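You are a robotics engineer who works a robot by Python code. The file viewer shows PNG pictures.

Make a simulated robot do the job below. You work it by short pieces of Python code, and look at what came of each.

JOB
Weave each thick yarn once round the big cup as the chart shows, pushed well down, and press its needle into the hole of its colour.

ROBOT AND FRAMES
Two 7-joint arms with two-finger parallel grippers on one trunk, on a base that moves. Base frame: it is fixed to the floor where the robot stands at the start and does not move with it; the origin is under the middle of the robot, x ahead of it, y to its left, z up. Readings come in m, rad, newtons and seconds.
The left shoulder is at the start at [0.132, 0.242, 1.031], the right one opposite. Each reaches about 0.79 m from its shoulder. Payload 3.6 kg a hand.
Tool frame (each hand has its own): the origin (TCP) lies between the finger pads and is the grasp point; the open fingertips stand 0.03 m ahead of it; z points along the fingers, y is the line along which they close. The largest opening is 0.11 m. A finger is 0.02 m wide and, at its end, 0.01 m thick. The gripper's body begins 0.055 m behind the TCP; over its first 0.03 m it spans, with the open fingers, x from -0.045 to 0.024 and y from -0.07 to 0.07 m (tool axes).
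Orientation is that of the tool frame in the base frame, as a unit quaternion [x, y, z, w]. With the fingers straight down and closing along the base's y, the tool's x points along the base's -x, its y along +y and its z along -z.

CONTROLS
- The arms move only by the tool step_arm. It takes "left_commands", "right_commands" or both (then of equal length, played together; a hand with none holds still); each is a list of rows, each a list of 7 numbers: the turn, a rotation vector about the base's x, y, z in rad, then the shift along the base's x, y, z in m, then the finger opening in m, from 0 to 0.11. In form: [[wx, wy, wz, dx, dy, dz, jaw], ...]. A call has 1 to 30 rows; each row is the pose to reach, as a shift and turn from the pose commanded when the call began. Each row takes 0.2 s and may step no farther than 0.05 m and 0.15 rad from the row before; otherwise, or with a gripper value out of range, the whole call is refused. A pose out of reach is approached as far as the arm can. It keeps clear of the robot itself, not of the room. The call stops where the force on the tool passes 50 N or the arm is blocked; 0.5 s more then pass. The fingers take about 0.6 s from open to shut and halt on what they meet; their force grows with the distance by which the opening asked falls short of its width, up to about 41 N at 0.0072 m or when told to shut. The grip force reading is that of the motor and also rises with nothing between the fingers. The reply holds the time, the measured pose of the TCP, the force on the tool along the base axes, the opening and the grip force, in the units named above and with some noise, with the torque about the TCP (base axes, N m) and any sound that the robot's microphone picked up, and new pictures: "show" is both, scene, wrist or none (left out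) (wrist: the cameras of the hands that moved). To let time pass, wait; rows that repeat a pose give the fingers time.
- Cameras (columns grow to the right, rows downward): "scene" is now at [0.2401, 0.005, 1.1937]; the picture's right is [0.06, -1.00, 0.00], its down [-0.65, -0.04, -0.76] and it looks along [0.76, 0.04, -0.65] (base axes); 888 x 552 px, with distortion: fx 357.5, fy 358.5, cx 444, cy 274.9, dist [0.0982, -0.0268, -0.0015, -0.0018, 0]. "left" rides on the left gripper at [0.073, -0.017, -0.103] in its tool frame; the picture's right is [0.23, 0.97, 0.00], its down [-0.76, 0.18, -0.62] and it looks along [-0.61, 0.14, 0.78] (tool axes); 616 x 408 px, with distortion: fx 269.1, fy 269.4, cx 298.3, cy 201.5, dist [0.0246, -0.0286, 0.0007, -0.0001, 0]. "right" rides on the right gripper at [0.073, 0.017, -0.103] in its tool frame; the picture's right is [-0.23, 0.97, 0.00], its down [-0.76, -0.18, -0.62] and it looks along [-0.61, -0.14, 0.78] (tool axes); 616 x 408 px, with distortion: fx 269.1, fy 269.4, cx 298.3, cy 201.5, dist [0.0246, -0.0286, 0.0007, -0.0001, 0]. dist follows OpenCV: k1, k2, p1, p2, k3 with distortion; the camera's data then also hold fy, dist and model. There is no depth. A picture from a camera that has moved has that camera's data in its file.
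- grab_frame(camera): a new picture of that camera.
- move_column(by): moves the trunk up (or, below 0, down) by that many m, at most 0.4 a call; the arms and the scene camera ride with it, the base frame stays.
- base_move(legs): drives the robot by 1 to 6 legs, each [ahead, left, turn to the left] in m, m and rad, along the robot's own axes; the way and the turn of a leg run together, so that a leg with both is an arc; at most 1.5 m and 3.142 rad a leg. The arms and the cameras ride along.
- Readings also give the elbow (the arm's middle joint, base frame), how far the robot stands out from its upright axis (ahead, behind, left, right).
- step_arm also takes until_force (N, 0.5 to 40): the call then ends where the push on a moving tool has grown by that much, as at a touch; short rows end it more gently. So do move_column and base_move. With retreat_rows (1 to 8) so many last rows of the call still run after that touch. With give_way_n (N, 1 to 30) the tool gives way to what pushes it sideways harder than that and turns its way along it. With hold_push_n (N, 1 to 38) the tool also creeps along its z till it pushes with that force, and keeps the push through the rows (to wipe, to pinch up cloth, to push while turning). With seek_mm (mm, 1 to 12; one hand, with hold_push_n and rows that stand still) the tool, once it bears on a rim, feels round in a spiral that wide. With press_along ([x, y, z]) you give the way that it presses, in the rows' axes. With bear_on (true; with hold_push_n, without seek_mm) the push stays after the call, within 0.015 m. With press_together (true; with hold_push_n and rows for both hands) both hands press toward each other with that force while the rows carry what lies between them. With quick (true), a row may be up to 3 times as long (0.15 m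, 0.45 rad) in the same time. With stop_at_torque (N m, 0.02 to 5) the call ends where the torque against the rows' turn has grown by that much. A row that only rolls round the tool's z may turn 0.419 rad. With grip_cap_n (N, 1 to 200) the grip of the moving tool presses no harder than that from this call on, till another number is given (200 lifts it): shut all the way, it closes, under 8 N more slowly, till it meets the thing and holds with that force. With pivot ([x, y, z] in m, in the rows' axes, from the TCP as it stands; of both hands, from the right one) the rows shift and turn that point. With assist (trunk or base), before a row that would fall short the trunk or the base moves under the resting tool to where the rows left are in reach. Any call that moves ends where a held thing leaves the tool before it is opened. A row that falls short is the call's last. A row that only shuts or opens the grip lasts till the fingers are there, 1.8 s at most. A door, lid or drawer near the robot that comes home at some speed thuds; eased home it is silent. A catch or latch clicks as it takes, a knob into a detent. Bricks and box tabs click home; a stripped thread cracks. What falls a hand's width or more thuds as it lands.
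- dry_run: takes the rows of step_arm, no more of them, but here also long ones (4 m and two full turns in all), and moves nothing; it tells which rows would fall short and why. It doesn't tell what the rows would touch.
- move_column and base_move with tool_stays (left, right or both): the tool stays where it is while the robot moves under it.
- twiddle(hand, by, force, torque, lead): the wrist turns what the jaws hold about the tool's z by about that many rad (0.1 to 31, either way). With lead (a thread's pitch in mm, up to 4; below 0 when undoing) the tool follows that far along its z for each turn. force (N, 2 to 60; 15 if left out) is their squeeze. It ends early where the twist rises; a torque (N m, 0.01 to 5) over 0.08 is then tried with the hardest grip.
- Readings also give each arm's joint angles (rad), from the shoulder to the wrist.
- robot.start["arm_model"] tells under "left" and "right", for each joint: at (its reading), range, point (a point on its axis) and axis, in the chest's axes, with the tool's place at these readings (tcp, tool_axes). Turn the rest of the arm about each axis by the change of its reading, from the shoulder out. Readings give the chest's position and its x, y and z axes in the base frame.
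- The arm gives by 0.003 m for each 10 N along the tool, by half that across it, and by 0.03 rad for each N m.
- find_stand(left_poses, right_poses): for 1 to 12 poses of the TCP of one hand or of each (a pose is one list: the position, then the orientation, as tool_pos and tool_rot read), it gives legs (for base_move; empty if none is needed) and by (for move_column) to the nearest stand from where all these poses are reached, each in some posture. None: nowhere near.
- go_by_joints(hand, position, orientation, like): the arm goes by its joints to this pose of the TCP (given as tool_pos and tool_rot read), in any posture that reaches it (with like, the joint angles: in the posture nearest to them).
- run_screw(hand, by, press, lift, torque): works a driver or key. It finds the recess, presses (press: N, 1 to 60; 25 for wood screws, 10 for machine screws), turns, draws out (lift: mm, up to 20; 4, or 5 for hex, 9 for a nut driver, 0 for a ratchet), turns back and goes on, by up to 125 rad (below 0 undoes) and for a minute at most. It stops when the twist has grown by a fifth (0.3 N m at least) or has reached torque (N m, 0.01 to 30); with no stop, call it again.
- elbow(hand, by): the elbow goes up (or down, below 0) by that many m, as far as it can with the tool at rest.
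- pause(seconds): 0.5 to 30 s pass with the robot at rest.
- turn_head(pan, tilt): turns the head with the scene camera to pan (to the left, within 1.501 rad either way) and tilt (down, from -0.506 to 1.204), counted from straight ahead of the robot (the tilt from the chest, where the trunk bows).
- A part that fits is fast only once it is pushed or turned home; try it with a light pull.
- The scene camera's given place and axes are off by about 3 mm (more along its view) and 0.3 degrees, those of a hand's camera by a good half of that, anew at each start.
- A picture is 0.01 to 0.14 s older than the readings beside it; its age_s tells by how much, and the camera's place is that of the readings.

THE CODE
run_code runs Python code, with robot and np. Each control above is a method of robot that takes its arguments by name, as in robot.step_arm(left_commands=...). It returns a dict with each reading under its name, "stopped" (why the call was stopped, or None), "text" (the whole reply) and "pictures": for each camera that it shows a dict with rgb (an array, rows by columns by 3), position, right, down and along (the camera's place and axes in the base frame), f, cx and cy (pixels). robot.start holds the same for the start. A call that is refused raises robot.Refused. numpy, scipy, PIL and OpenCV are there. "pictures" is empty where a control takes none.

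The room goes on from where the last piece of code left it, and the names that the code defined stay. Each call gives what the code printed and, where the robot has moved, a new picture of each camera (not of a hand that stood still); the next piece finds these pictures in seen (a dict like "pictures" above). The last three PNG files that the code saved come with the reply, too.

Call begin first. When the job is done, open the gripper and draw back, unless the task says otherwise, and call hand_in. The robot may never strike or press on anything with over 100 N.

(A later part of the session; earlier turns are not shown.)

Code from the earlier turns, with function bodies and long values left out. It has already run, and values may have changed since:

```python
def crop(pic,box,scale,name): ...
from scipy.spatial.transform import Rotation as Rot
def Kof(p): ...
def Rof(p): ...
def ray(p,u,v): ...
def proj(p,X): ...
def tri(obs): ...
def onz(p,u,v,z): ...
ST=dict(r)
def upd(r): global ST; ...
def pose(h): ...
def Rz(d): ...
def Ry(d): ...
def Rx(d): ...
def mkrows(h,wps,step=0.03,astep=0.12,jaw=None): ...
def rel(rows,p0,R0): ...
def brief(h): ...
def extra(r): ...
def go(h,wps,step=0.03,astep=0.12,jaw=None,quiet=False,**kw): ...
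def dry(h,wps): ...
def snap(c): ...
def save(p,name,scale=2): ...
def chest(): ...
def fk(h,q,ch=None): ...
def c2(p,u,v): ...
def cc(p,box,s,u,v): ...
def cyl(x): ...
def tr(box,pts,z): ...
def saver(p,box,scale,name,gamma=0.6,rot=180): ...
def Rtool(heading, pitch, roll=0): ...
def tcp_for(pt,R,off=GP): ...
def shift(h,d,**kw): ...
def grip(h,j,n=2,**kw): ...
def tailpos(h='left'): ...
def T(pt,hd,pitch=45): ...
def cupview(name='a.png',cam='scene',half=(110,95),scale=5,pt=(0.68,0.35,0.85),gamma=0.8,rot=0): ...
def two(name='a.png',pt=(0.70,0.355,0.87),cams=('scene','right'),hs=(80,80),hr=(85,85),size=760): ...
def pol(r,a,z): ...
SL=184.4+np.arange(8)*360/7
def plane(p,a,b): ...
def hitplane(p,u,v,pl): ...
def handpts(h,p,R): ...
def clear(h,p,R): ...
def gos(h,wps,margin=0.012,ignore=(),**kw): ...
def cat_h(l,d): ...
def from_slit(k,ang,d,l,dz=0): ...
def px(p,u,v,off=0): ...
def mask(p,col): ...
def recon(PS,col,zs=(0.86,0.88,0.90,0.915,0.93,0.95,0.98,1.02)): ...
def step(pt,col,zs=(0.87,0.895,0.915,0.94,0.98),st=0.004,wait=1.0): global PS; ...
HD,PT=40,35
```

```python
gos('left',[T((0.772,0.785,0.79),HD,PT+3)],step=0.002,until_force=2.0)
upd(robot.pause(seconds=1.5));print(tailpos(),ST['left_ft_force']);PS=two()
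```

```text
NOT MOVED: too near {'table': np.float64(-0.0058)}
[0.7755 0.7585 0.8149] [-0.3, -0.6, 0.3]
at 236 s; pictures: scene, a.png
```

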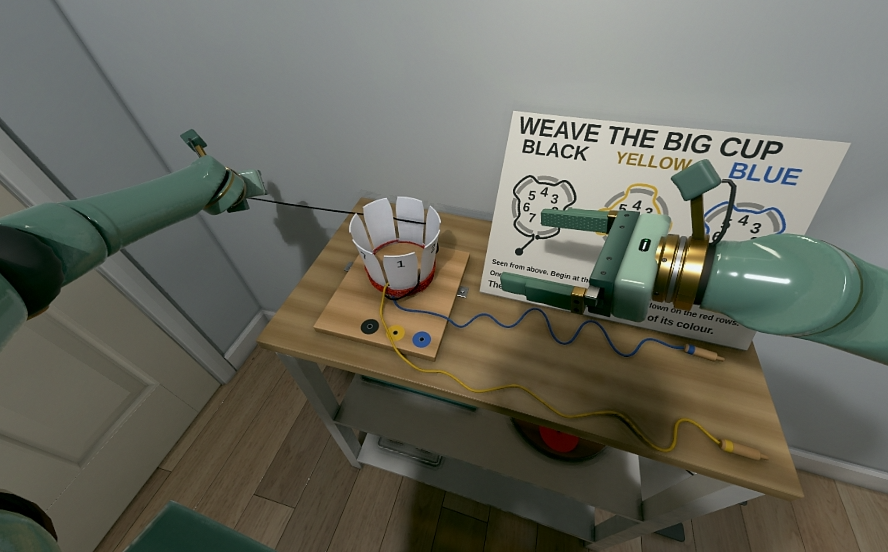

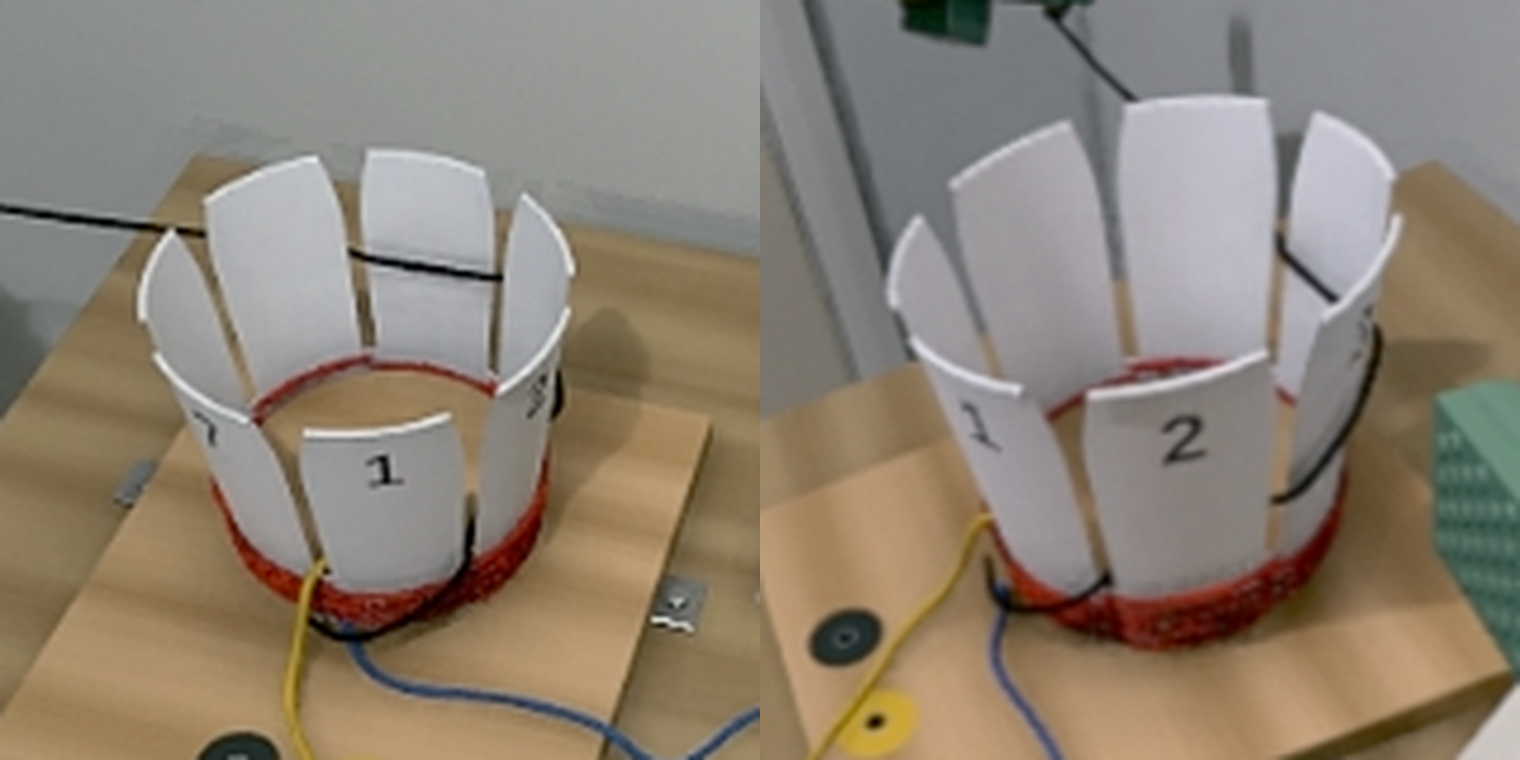

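```python
_clear0=clear
def clear(h,p,R):
    out=_clear0(h,p,R);m=9
    for q,r in handpts(h,p,R):
        xx=q[0]+0.068*(q[1]-0.36);yy=q[1]-0.068*(q[0]-0.7)
        m=min(m,np.linalg.norm([max(0,0.508-xx),max(0,yy-0.548,-0.23-yy),max(0,q[2]-0.78)])-r)
    out['table']=m;return out
gos('left',[T((0.772,0.785,0.79),HD,PT+3)],step=0.002,until_force=2.0)
upd(robot.pause(seconds=1.5));print(tailpos(),ST['left_ft_force']);PS=two()
```

```text
["stopped in row 12 (left hand): the force on the tool changed by as much as was asked; the commanded pose now lies on the row's line, as far along as the tool got"]
left: p=[0.7725 0.773  0.8227] q=[ 0.84   0.302  0.424 -0.15 ] F=[-0.4, -2.1, 1.6] M=[-0.05, 0.04, 0.03] open=0.0126 gf=41.1 J=[1.114, 0.962, -1.129, 0.789, -2.726, 0.599, 0.894] stop=stopped in row 12 (left hand): the force on the tool changed by as much as was asked; the commanded pose now lies on the row's line, as far along as the tool got
[0.7724 0.7748 0.8009] [-0.7, -2.3, 1.0]
at 240 s; pictures: scene, left, a.png
```

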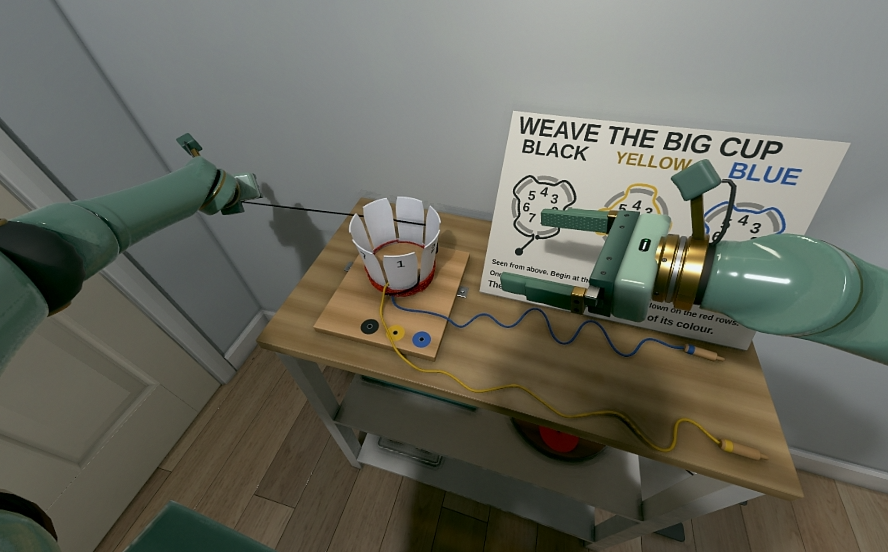

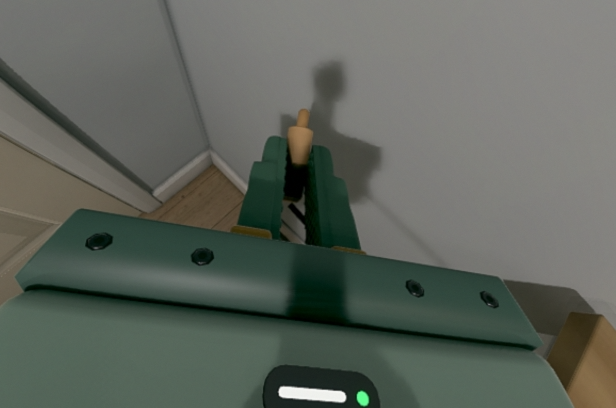

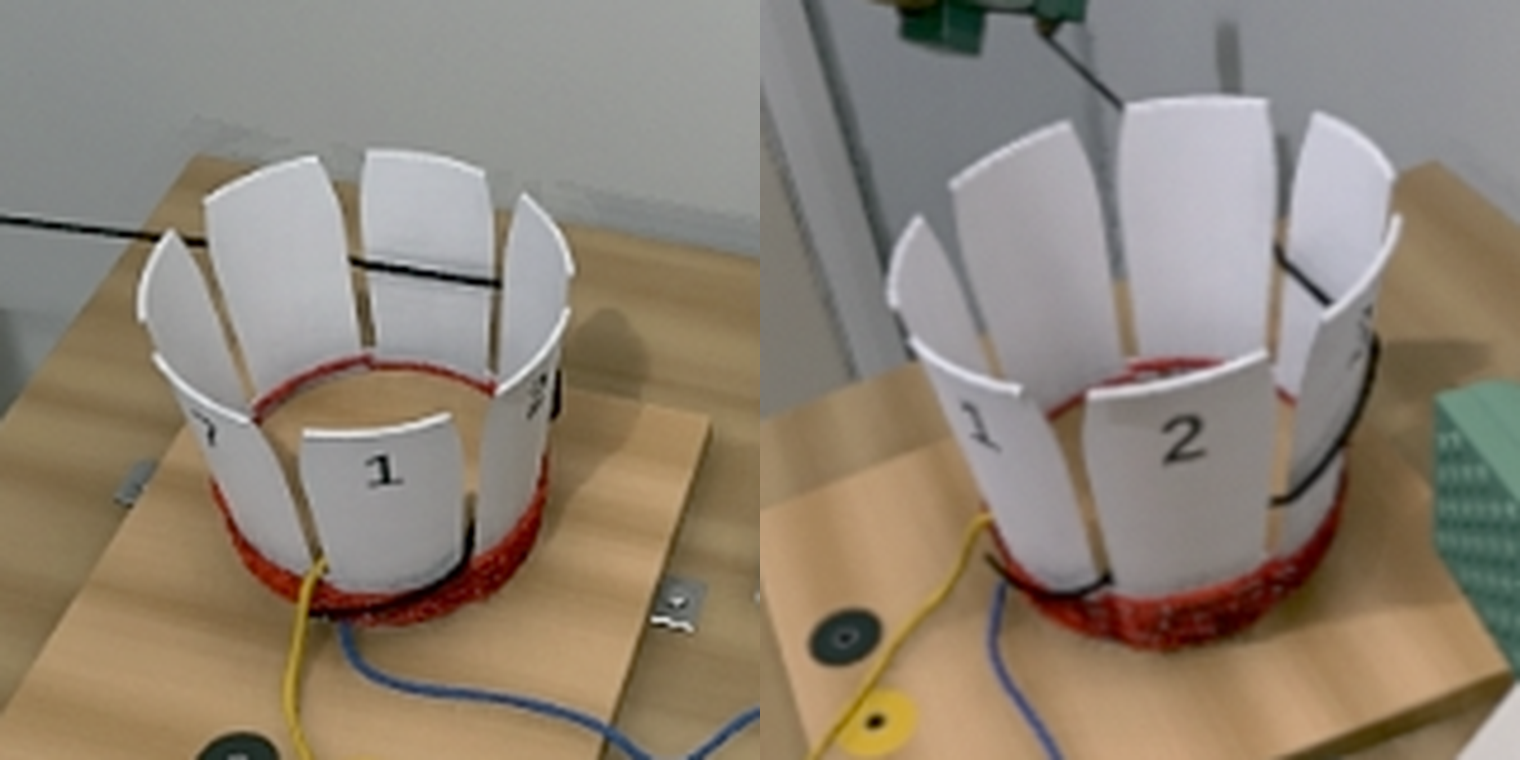

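```python
HD,PT=-10,15
gos('left',[T((0.772,0.745,0.83),35,38),T((0.77,0.70,0.95),15,30),T((0.765,0.61,1.09),0,20),T((0.735,0.53,1.17),HD,PT)],step=0.008,astep=0.04)
step(pol(0.128,108,1.19),'K')
```

```text
left: p=[0.7275 0.5315 1.1909] q=[ 0.789 -0.071  0.609  0.051] F=[0.3, -0.3, -0.3] M=[0.0, 0.01, -0.01] open=0.0126 gf=41.2 J=[1.405, 1.449, -0.869, 1.906, -2.152, 0.773, 0.239] stop=None
tail [0.6646 0.4818 1.1894] F [-0.1, -0.1, 0.2] J [1.426, 1.59, -0.803, 2.215, -2.257, 0.909, 0.463]
0.87 [0.5815 0.2825] [  0.146 212.441] 0.37
0.895 [0.742 0.326] [  0.051 316.591] 0.37
0.915 [0.7285 0.4415] [ 0.084 73.726] 0.34
0.94 [0.7195 0.449 ] [ 0.089 80.643] 0.44
0.98 [0.7075 0.4595] [ 0.099 88.546] 0.5
at 260 s; pictures: scene, left, a.png
```

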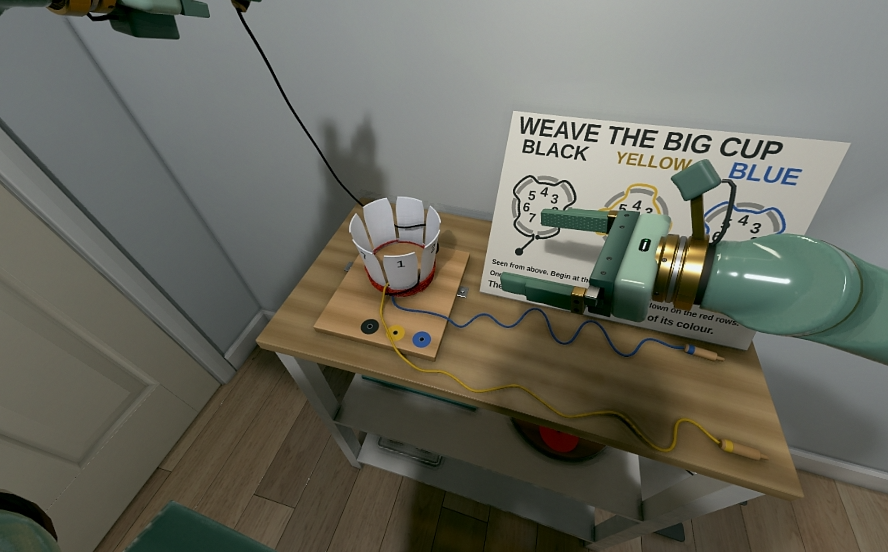

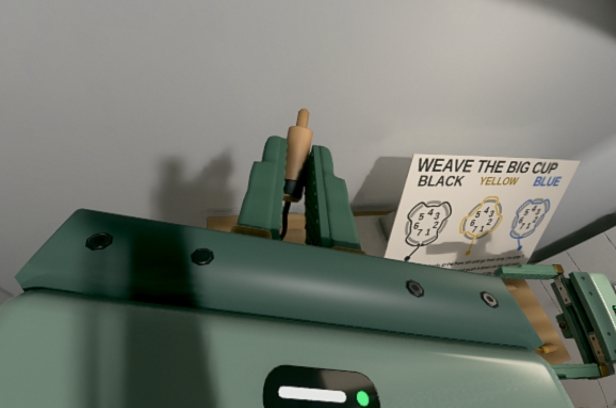

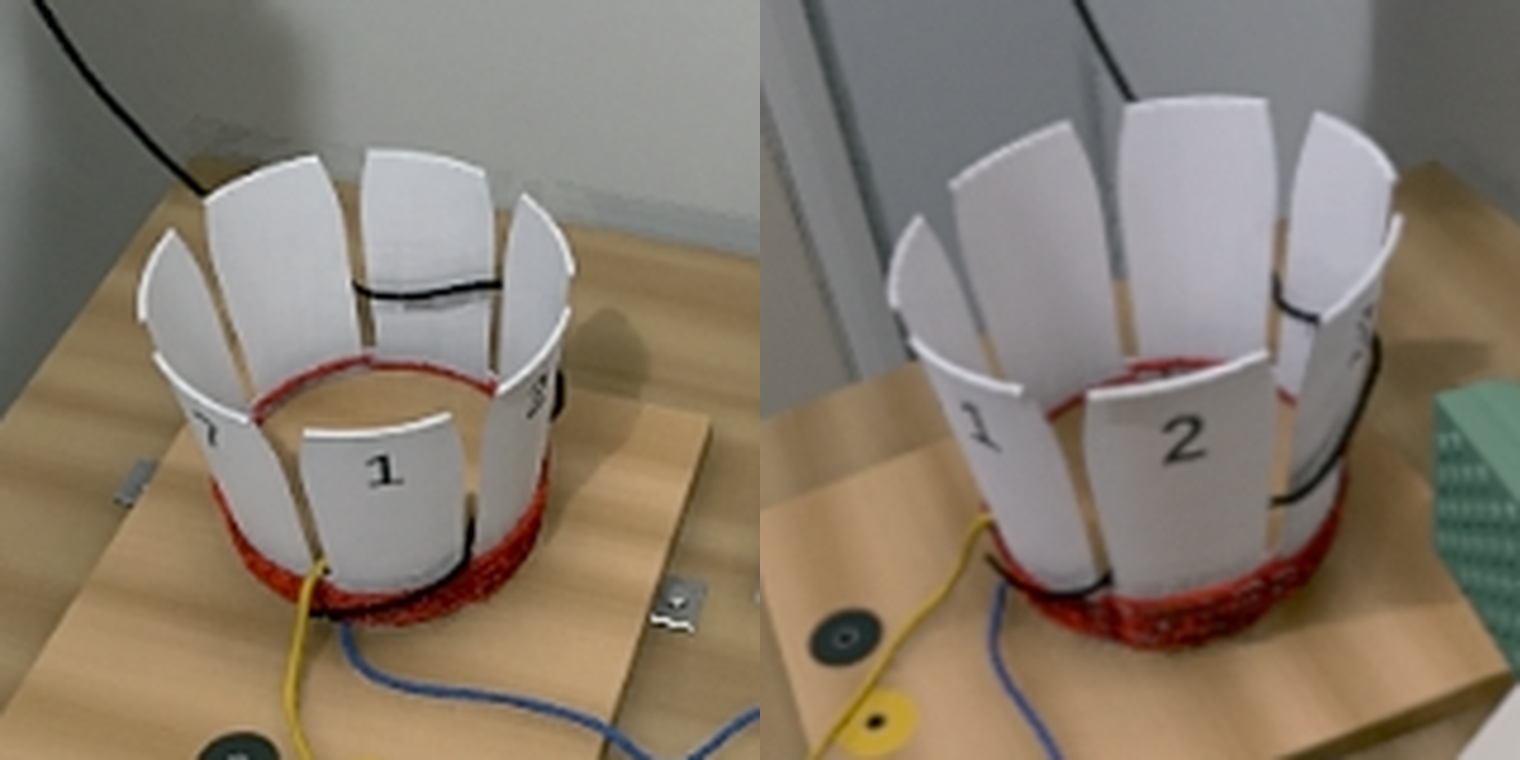

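```python
step(pol(0.115,118,1.176),'K',zs=(0.915,0.94))
step(pol(0.09,135,1.176),'K',zs=(0.895,0.915,0.94))
```

```text
tail [0.6516 0.4636 1.1763] F [-0.4, 0.4, 0.0] J [1.408, 1.618, -0.819, 2.313, -2.349, 0.915, 0.583]
0.915 [0.712  0.4445] [ 0.084 85.208] 0.44
0.94 [0.7015 0.452 ] [ 0.091 92.203] 0.42
tail [0.6405 0.4235 1.1765] F [-0.1, 0.6, -0.3] J [1.421, 1.524, -0.785, 2.416, -2.506, 1.1, 0.665]
0.895 [0.718 0.437] [ 0.077 80.293] 0.46
0.915 [0.709 0.437] [ 0.076 86.987] 0.35
0.94 [0.697  0.3575] [  0.009 203.629] 0.57
at 266 s; pictures: scene, left, a.png
```

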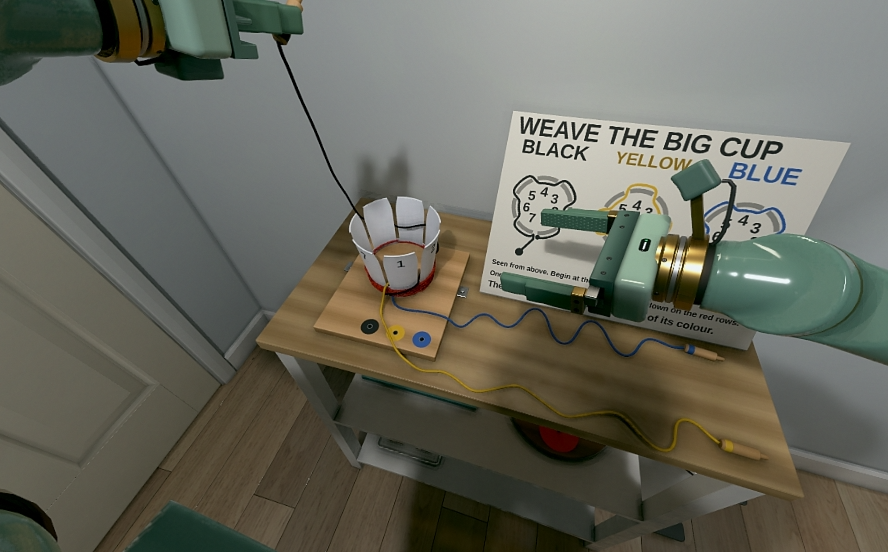

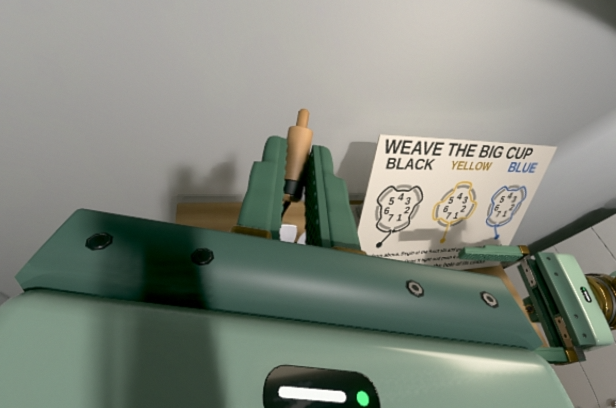

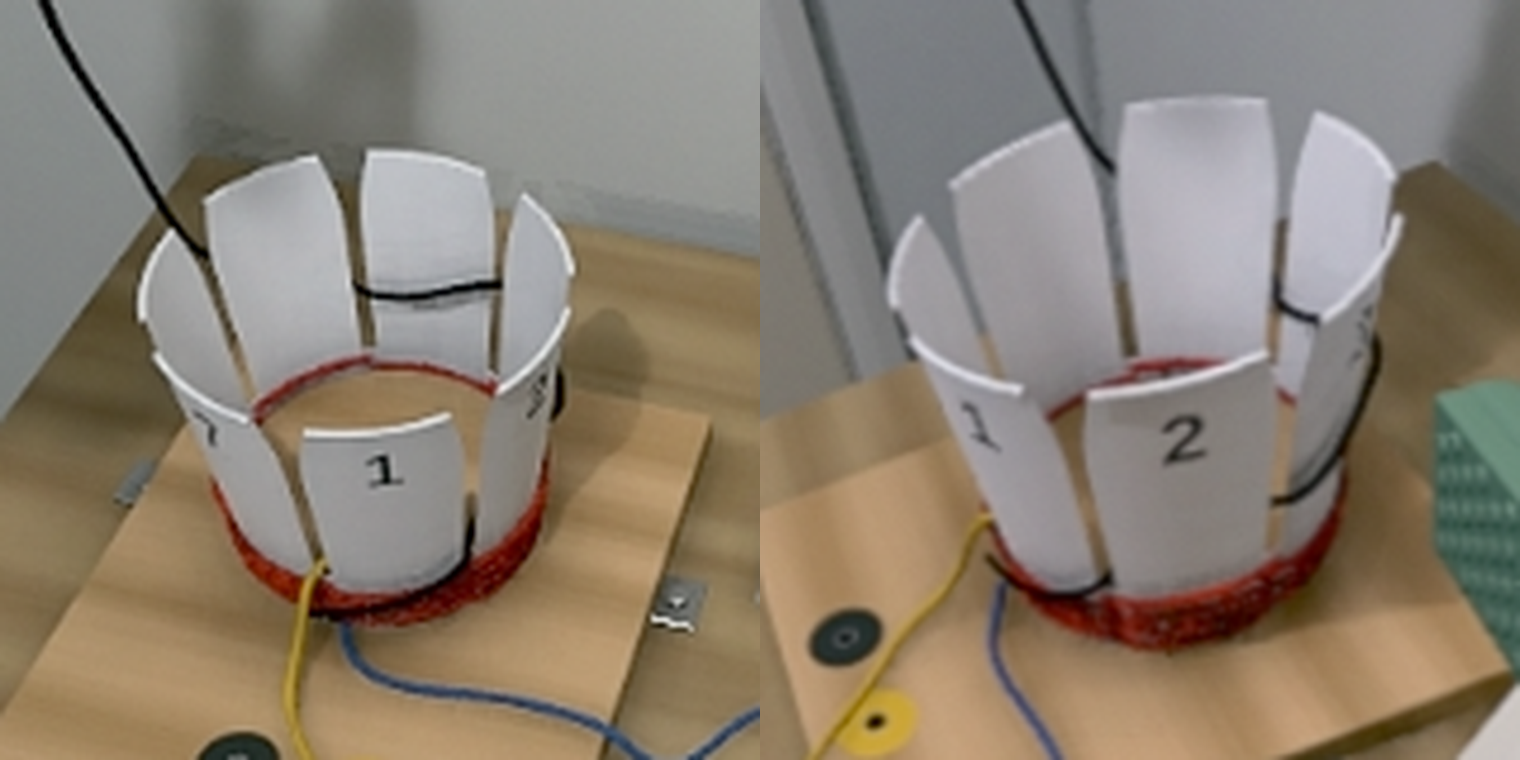

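```python
step(pol(0.055,178,1.18),'K',zs=(0.895,0.915,0.94))
```

```text
tail [0.6518 0.3623 1.1785] F [-0.1, -0.3, -0.1] J [1.515, 1.236, -0.831, 2.443, -2.763, 1.463, 0.618]
0.895 [0.742 0.326] [  0.051 316.591] 0.43
0.915 [0.7135 0.428 ] [ 0.068 82.77 ] 0.59
0.94 [0.706  0.4175] [ 0.057 88.986] 0.46
at 271 s; pictures: scene, left, a.png
```

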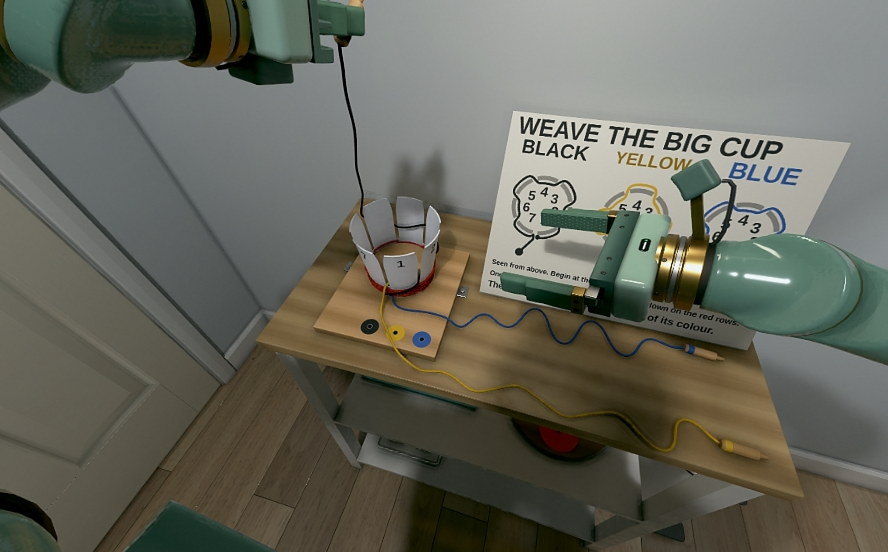

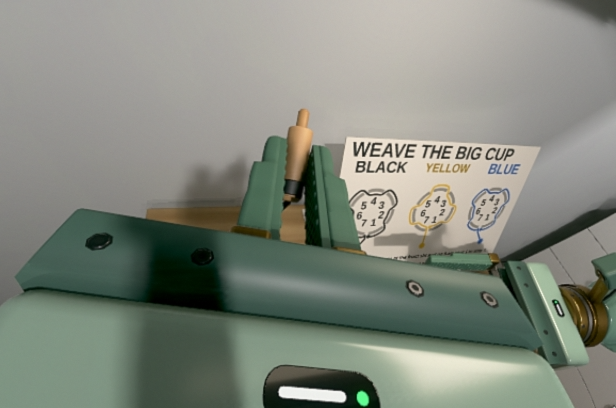

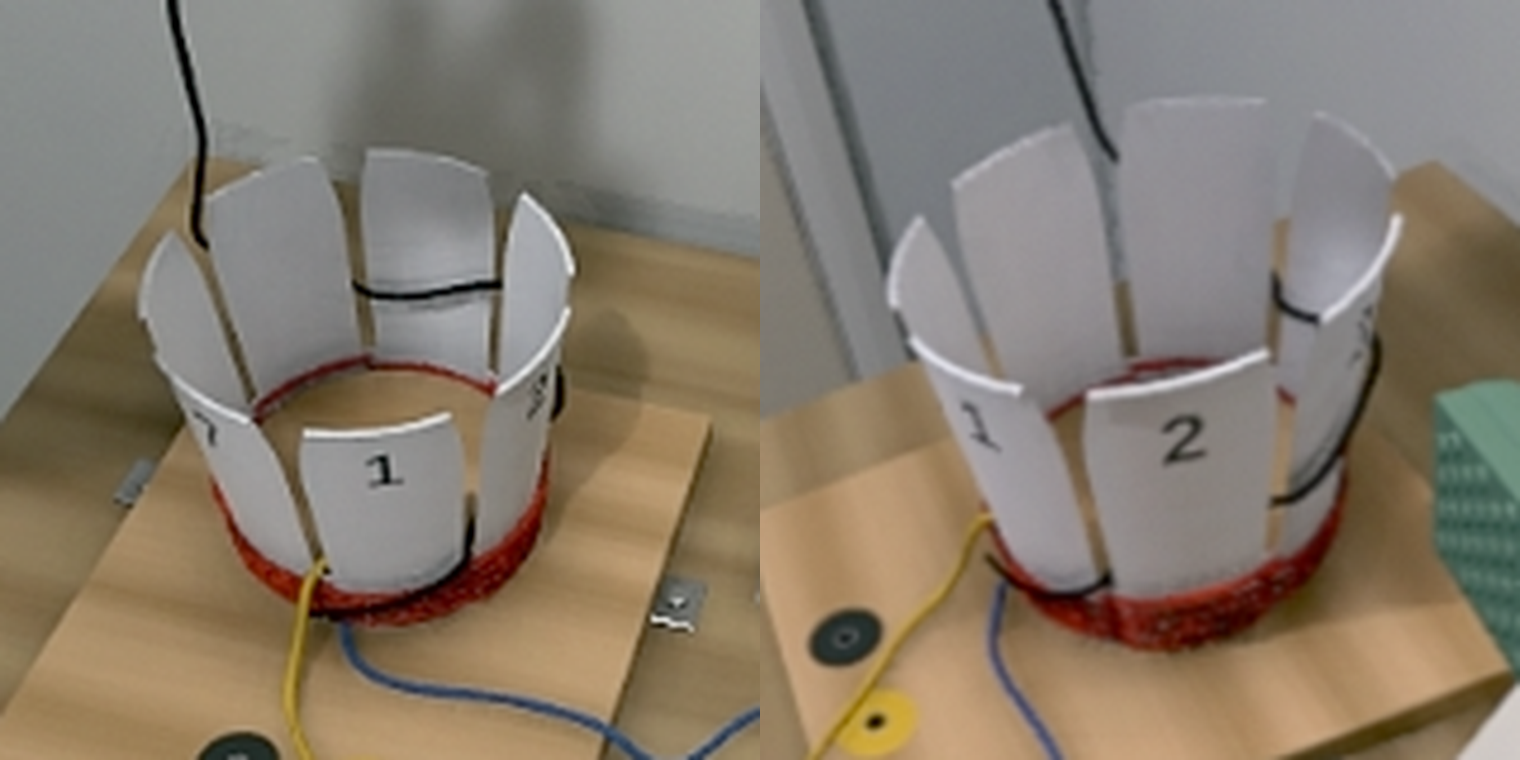

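```python
HD,PT=-55,40
gos('left',[T((0.635,0.36,1.16),-35,30),T((0.60,0.375,1.14),HD,PT)],step=0.004,astep=0.03)
step((0.565,0.385,1.105),'K',zs=(0.895,0.915,0.94))
```

```text
left: p=[0.5999 0.3758 1.1636] q=[ 0.804 -0.42   0.373  0.194] F=[0.7, -0.7, 0.2] M=[0.05, 0.01, -0.01] open=0.0126 gf=40.7 J=[1.484, 1.342, -0.745, 2.084, -1.606, 1.456, -0.588] stop=None
tail [0.5646 0.3843 1.1037] F [-0.5, -0.2, 0.2] J [1.342, 1.559, -0.754, 2.236, -1.435, 1.218, -0.606]
0.895 [0.712 0.428] [ 0.067 84.036] 0.54
0.915 [0.652 0.392] [  0.061 149.676] 0.5
0.94 [0.6715 0.341 ] [  0.039 210.838] 0.52
at 282 s; pictures: scene, left, a.png
```

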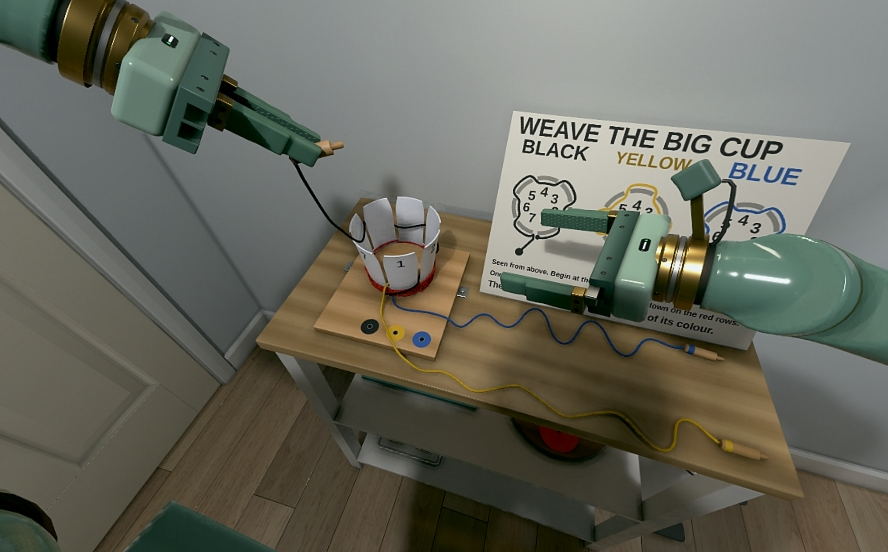

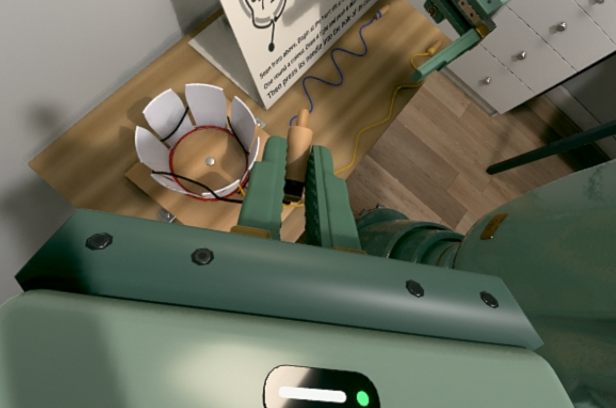

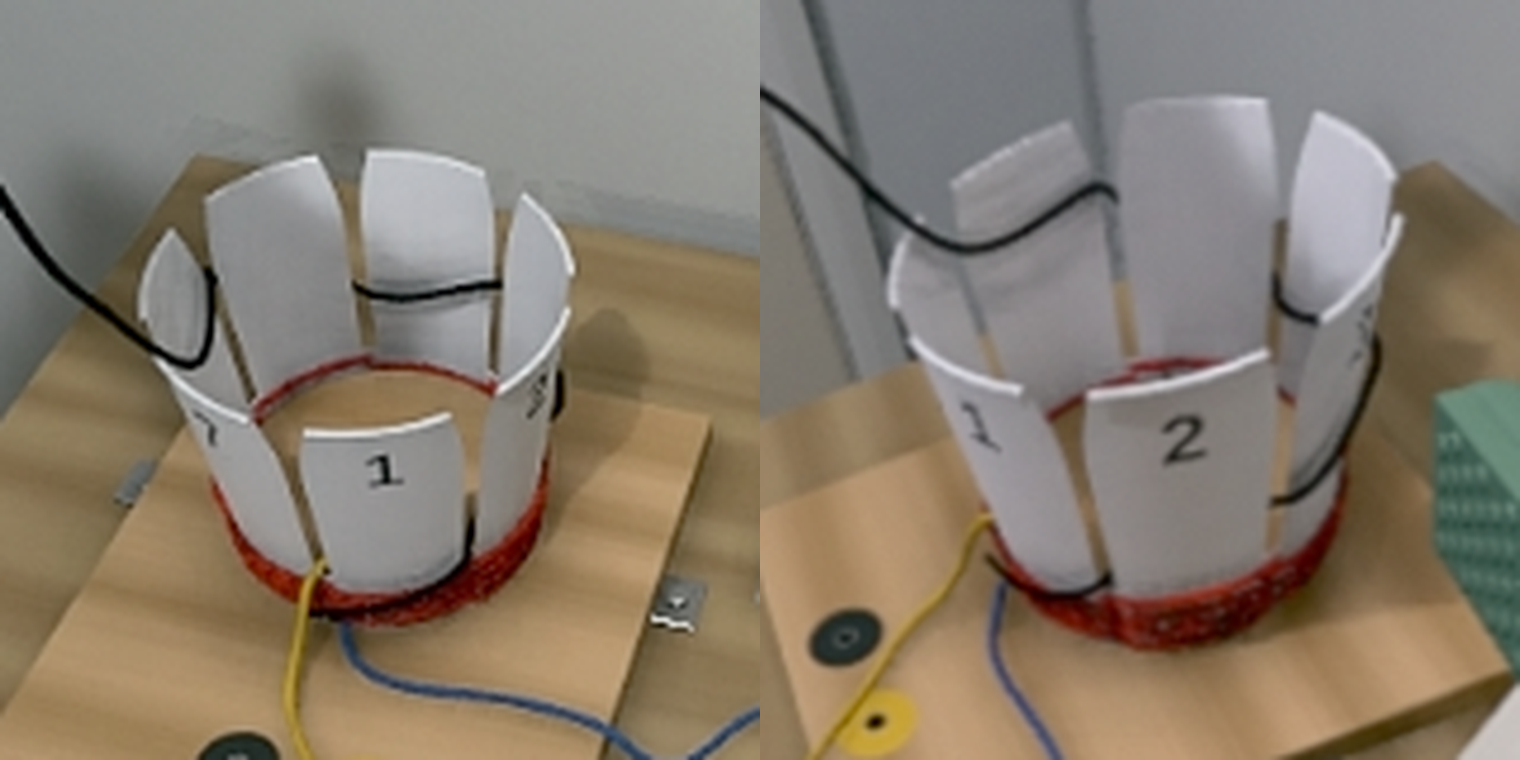

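```python
step((0.575,0.44,1.115),'K',zs=(0.895,0.915,0.94))
cupview('b.png','left',half=(90,80),scale=5)
```

```text
tail [0.5739 0.4394 1.1158] F [0.0, 0.7, 0.0] J [1.33, 1.618, -0.744, 2.07, -1.346, 1.325, -0.848]
0.895 [0.712  0.4295] [ 0.069 84.165] 0.64
0.915 [0.658 0.407] [  0.066 135.616] 0.54
0.94 [0.637  0.4295] [  0.097 134.79 ] 0.54
at 287 s; pictures: scene, left, a.png, b.png
```

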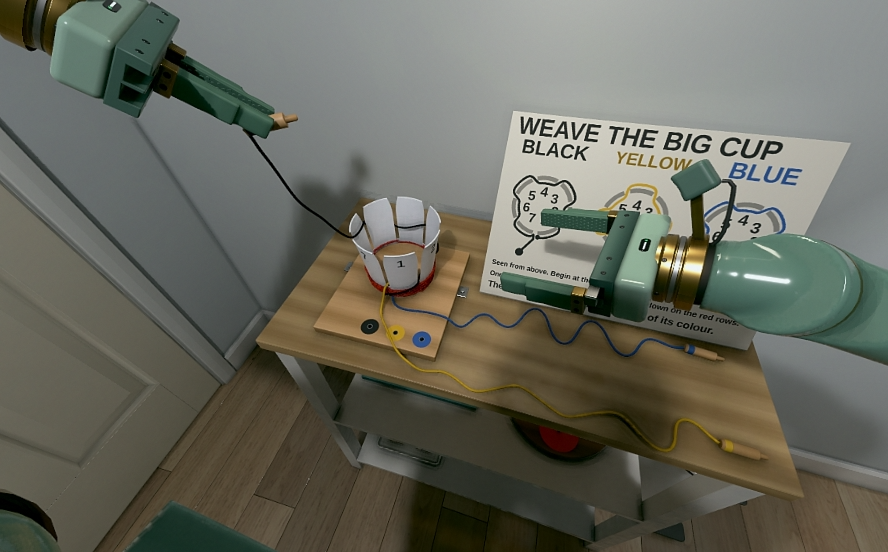

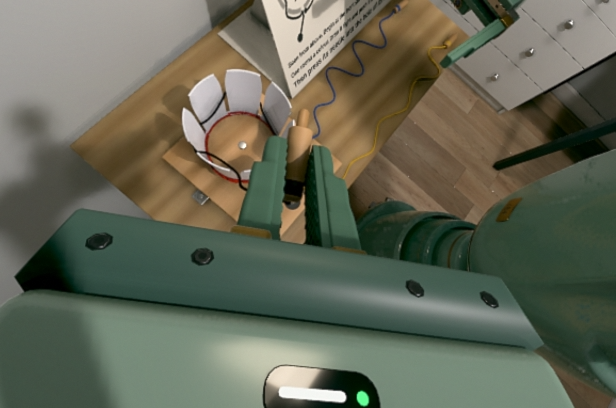

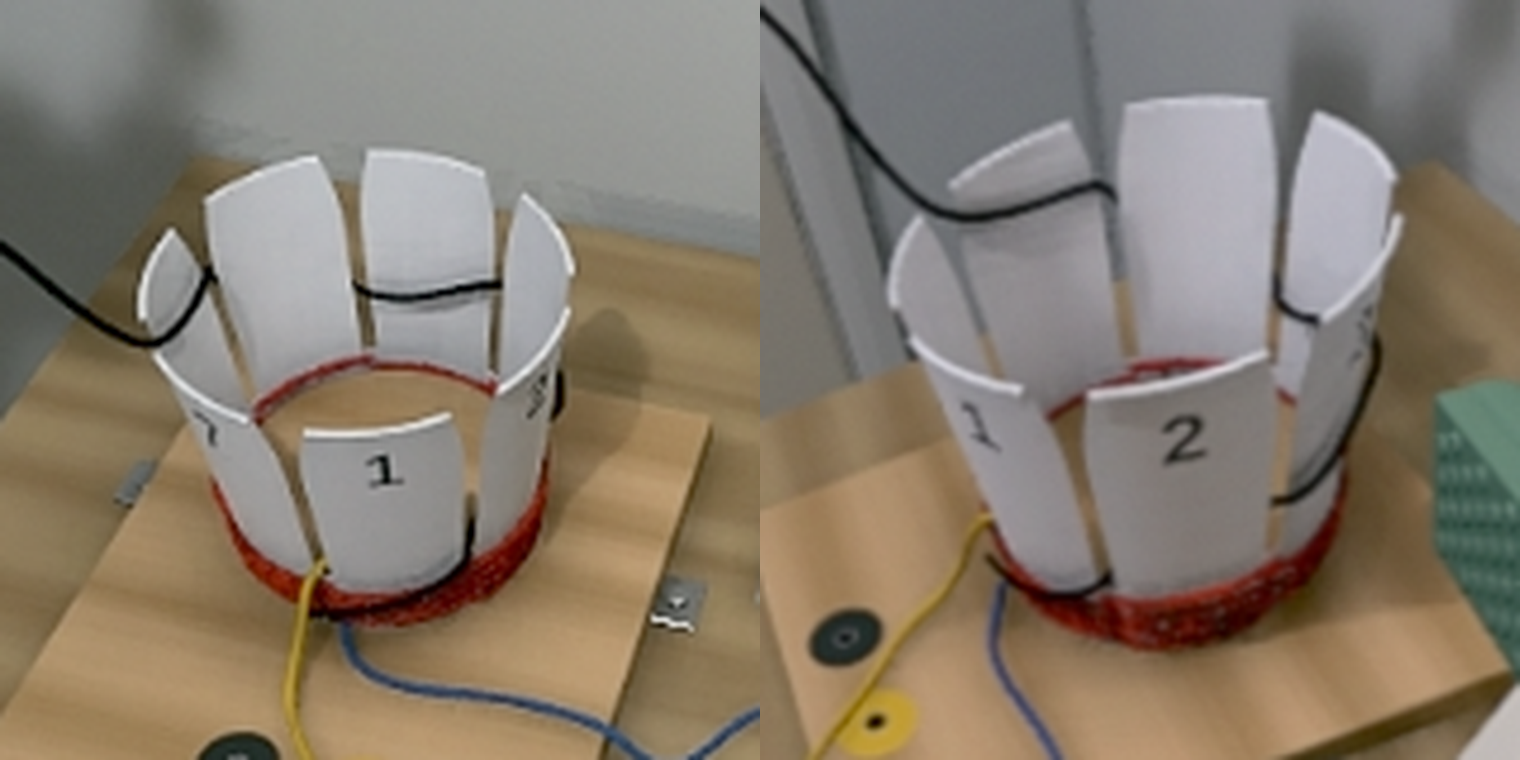

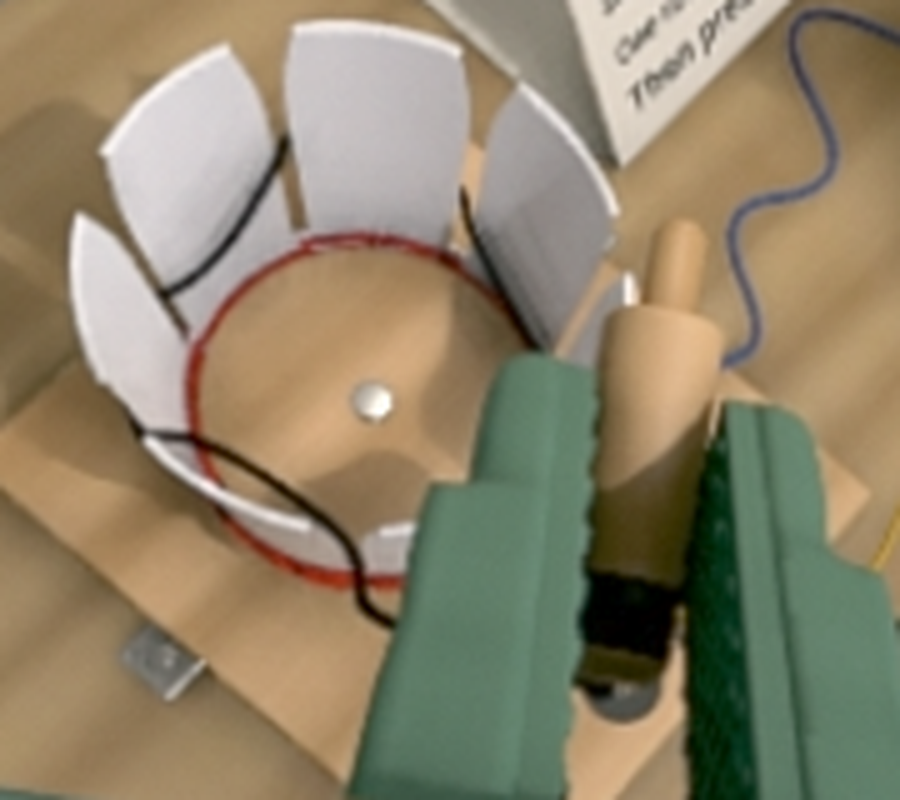

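```python
HD,PT=-65,50
gos('left',[T((0.53,0.445,1.03),-60,45),T((0.49,0.43,0.92),HD,PT),T((0.475,0.41,0.84),HD,PT)],step=0.006,astep=0.03)
upd(robot.pause(seconds=1));PS=two();print(ST['left_elbow'])
```

```text
left: p=[0.4773 0.4069 0.8637] q=[ 0.792 -0.505  0.289  0.184] F=[0.1, -0.3, -0.9] M=[0.01, -0.03, -0.02] open=0.0126 gf=41.3 J=[0.986, 1.703, -1.41, 2.325, -1.506, 0.559, -0.988] stop=None
[0.2249, 0.6615, 1.1561]
at 299 s; pictures: scene, left, a.png
```

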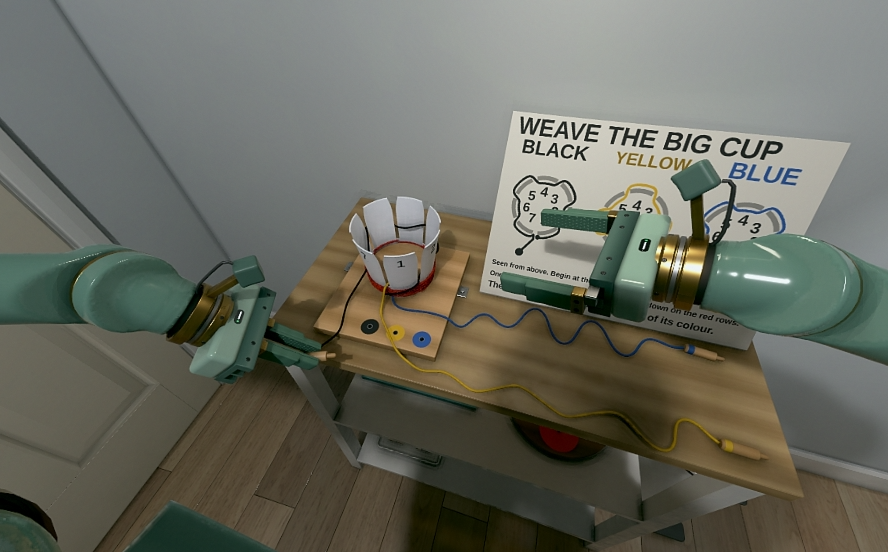

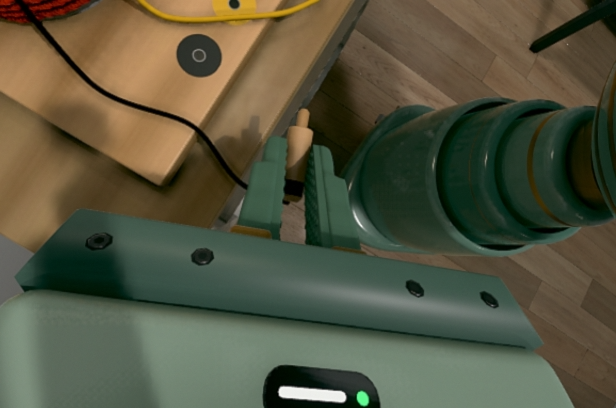

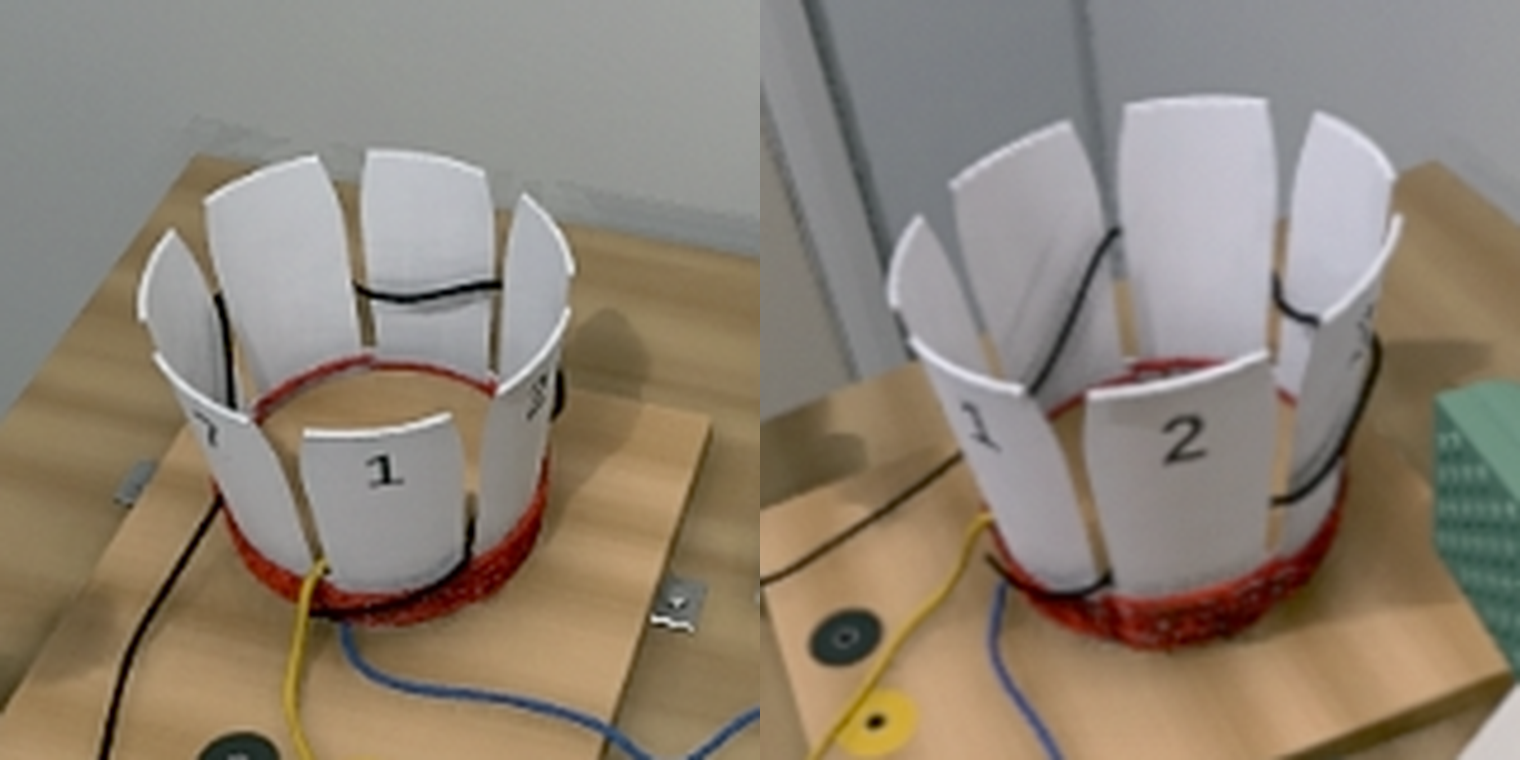

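```python
r=upd(robot.turn_head(pan=1.5,tilt=0.8));E1=r['pictures']['scene'];save(E1,'a.png',1.3)
r=upd(robot.turn_head(pan=0.35,tilt=0.85))
print(ST['stands out'],ST['robot x, y, heading'])
def Rpush(a,flip=False,tilt=7.8):
    # fingers straddle the wall at angle a; closing line radial; lean as the wall does
    er=np.array([np.cos(np.radians(a)),np.sin(np.radians(a)),0]);t=np.radians(tilt)
    z=-(np.array([0,0,1.])*np.cos(t)+er*np.sin(t));y=er*np.cos(t)-np.array([0,0,1.])*np.sin(t)
    if flip:y=-y
    return Rot.from_matrix(np.array([np.cross(y,z),y,z]).T)
for k in range(7):
    for f in (0,1):
        x=Rpush(SL[k],f).apply([1,0,0]);print(k,f,round(np.degrees(np.arctan2(x[1],x[0]))),end='; ')
```

```text
[0.549, 0.308, 0.621, 0.492] [0.1413, 0.1067, -0.001]
0 0 -86; 0 1 94; 1 0 -34; 1 1 146; 2 0 17; 2 1 -163; 3 0 69; 3 1 -111; 4 0 120; 4 1 -60; 5 0 172; 5 1 -8; 6 0 -137; 6 1 43;
at 302 s; pictures: scene, a.png
```

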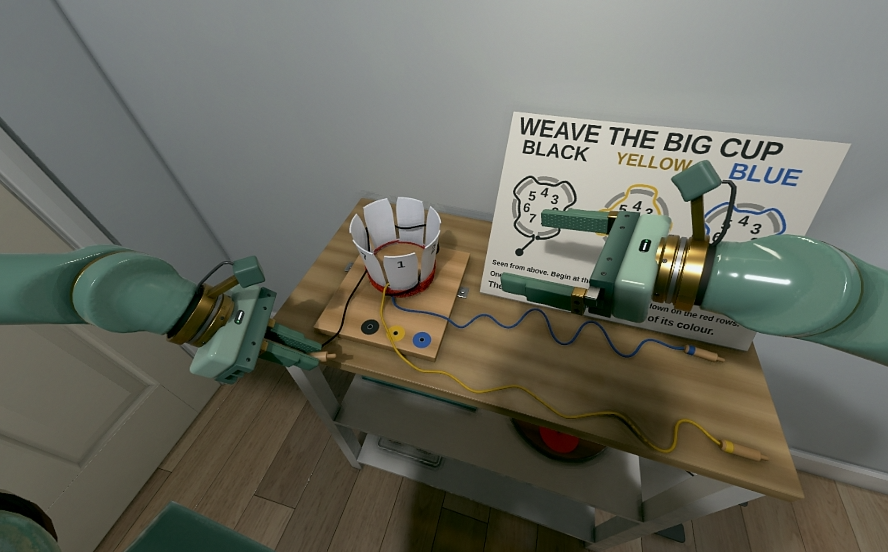

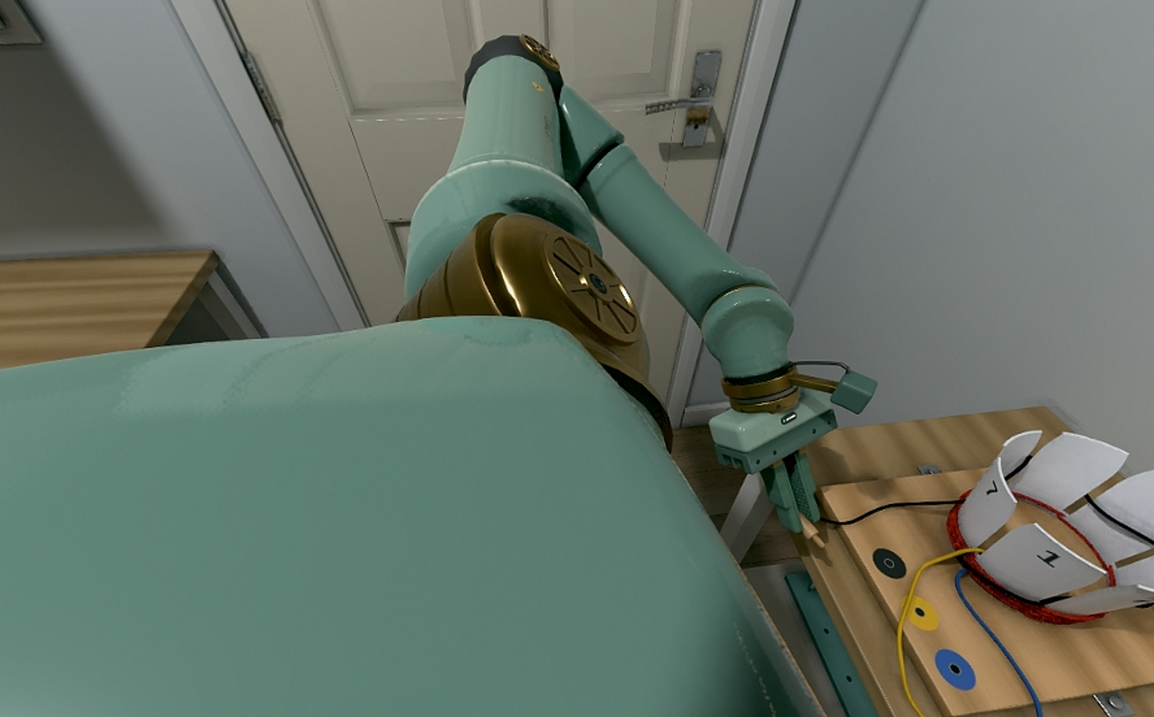

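```python
print(onz(E1,215/1.3,250/1.3,0.78),onz(E1,150/1.3,345/1.3,0.78))
C=np.array([0.7045,0.361])
def rw(z): return 0.063+(z-0.832)*0.1366
def PP(a,z,flip,dr=0,tilt=7.8):
    R=Rpush(a,flip,tilt);return (pol(rw(z)+dr,a,z)-R.apply([0,0,0.03]),R)
FL={0:1,1:1,2:0,3:0,4:0,5:1,6:1}
rp=[list(p)+list(R.as_quat()) for k in range(1,7) for p,R in (PP(SL[k],0.835,FL[k]),PP(SL[k],0.935,FL[k]))]
print(robot.find_stand(right_poses=rp)['text'])
pl_,Rl=pose('left')
print(robot.find_stand(right_poses=rp,left_poses=[list(pl_)+list(Rl.as_quat())])['text'])
print(fk('right',ST['right_joint angles'])[2])
```

```text
[-0.3797  1.0249  0.78  ] [-0.3597  0.7665  0.78  ]
legs: [[0.075, 0.3, 0.0], [0.0, 0.0, 0.262]]
by: 0.0
legs: [[0.075, 0.225, 0.0], [0.0, 0.0, 0.524]]
by: 0.0
[[ 0.2265 -0.0663  1.1438]
 [ 0.2264 -0.1343  1.1438]
 [ 0.2943 -0.1974  1.1307]
 [ 0.4718 -0.3231  1.0955]
 [ 0.5272 -0.245   1.0822]
 [ 0.587  -0.0592  1.0655]
 [ 0.5962 -0.0069  1.0515]]
at 302 s; pictures: scene
```

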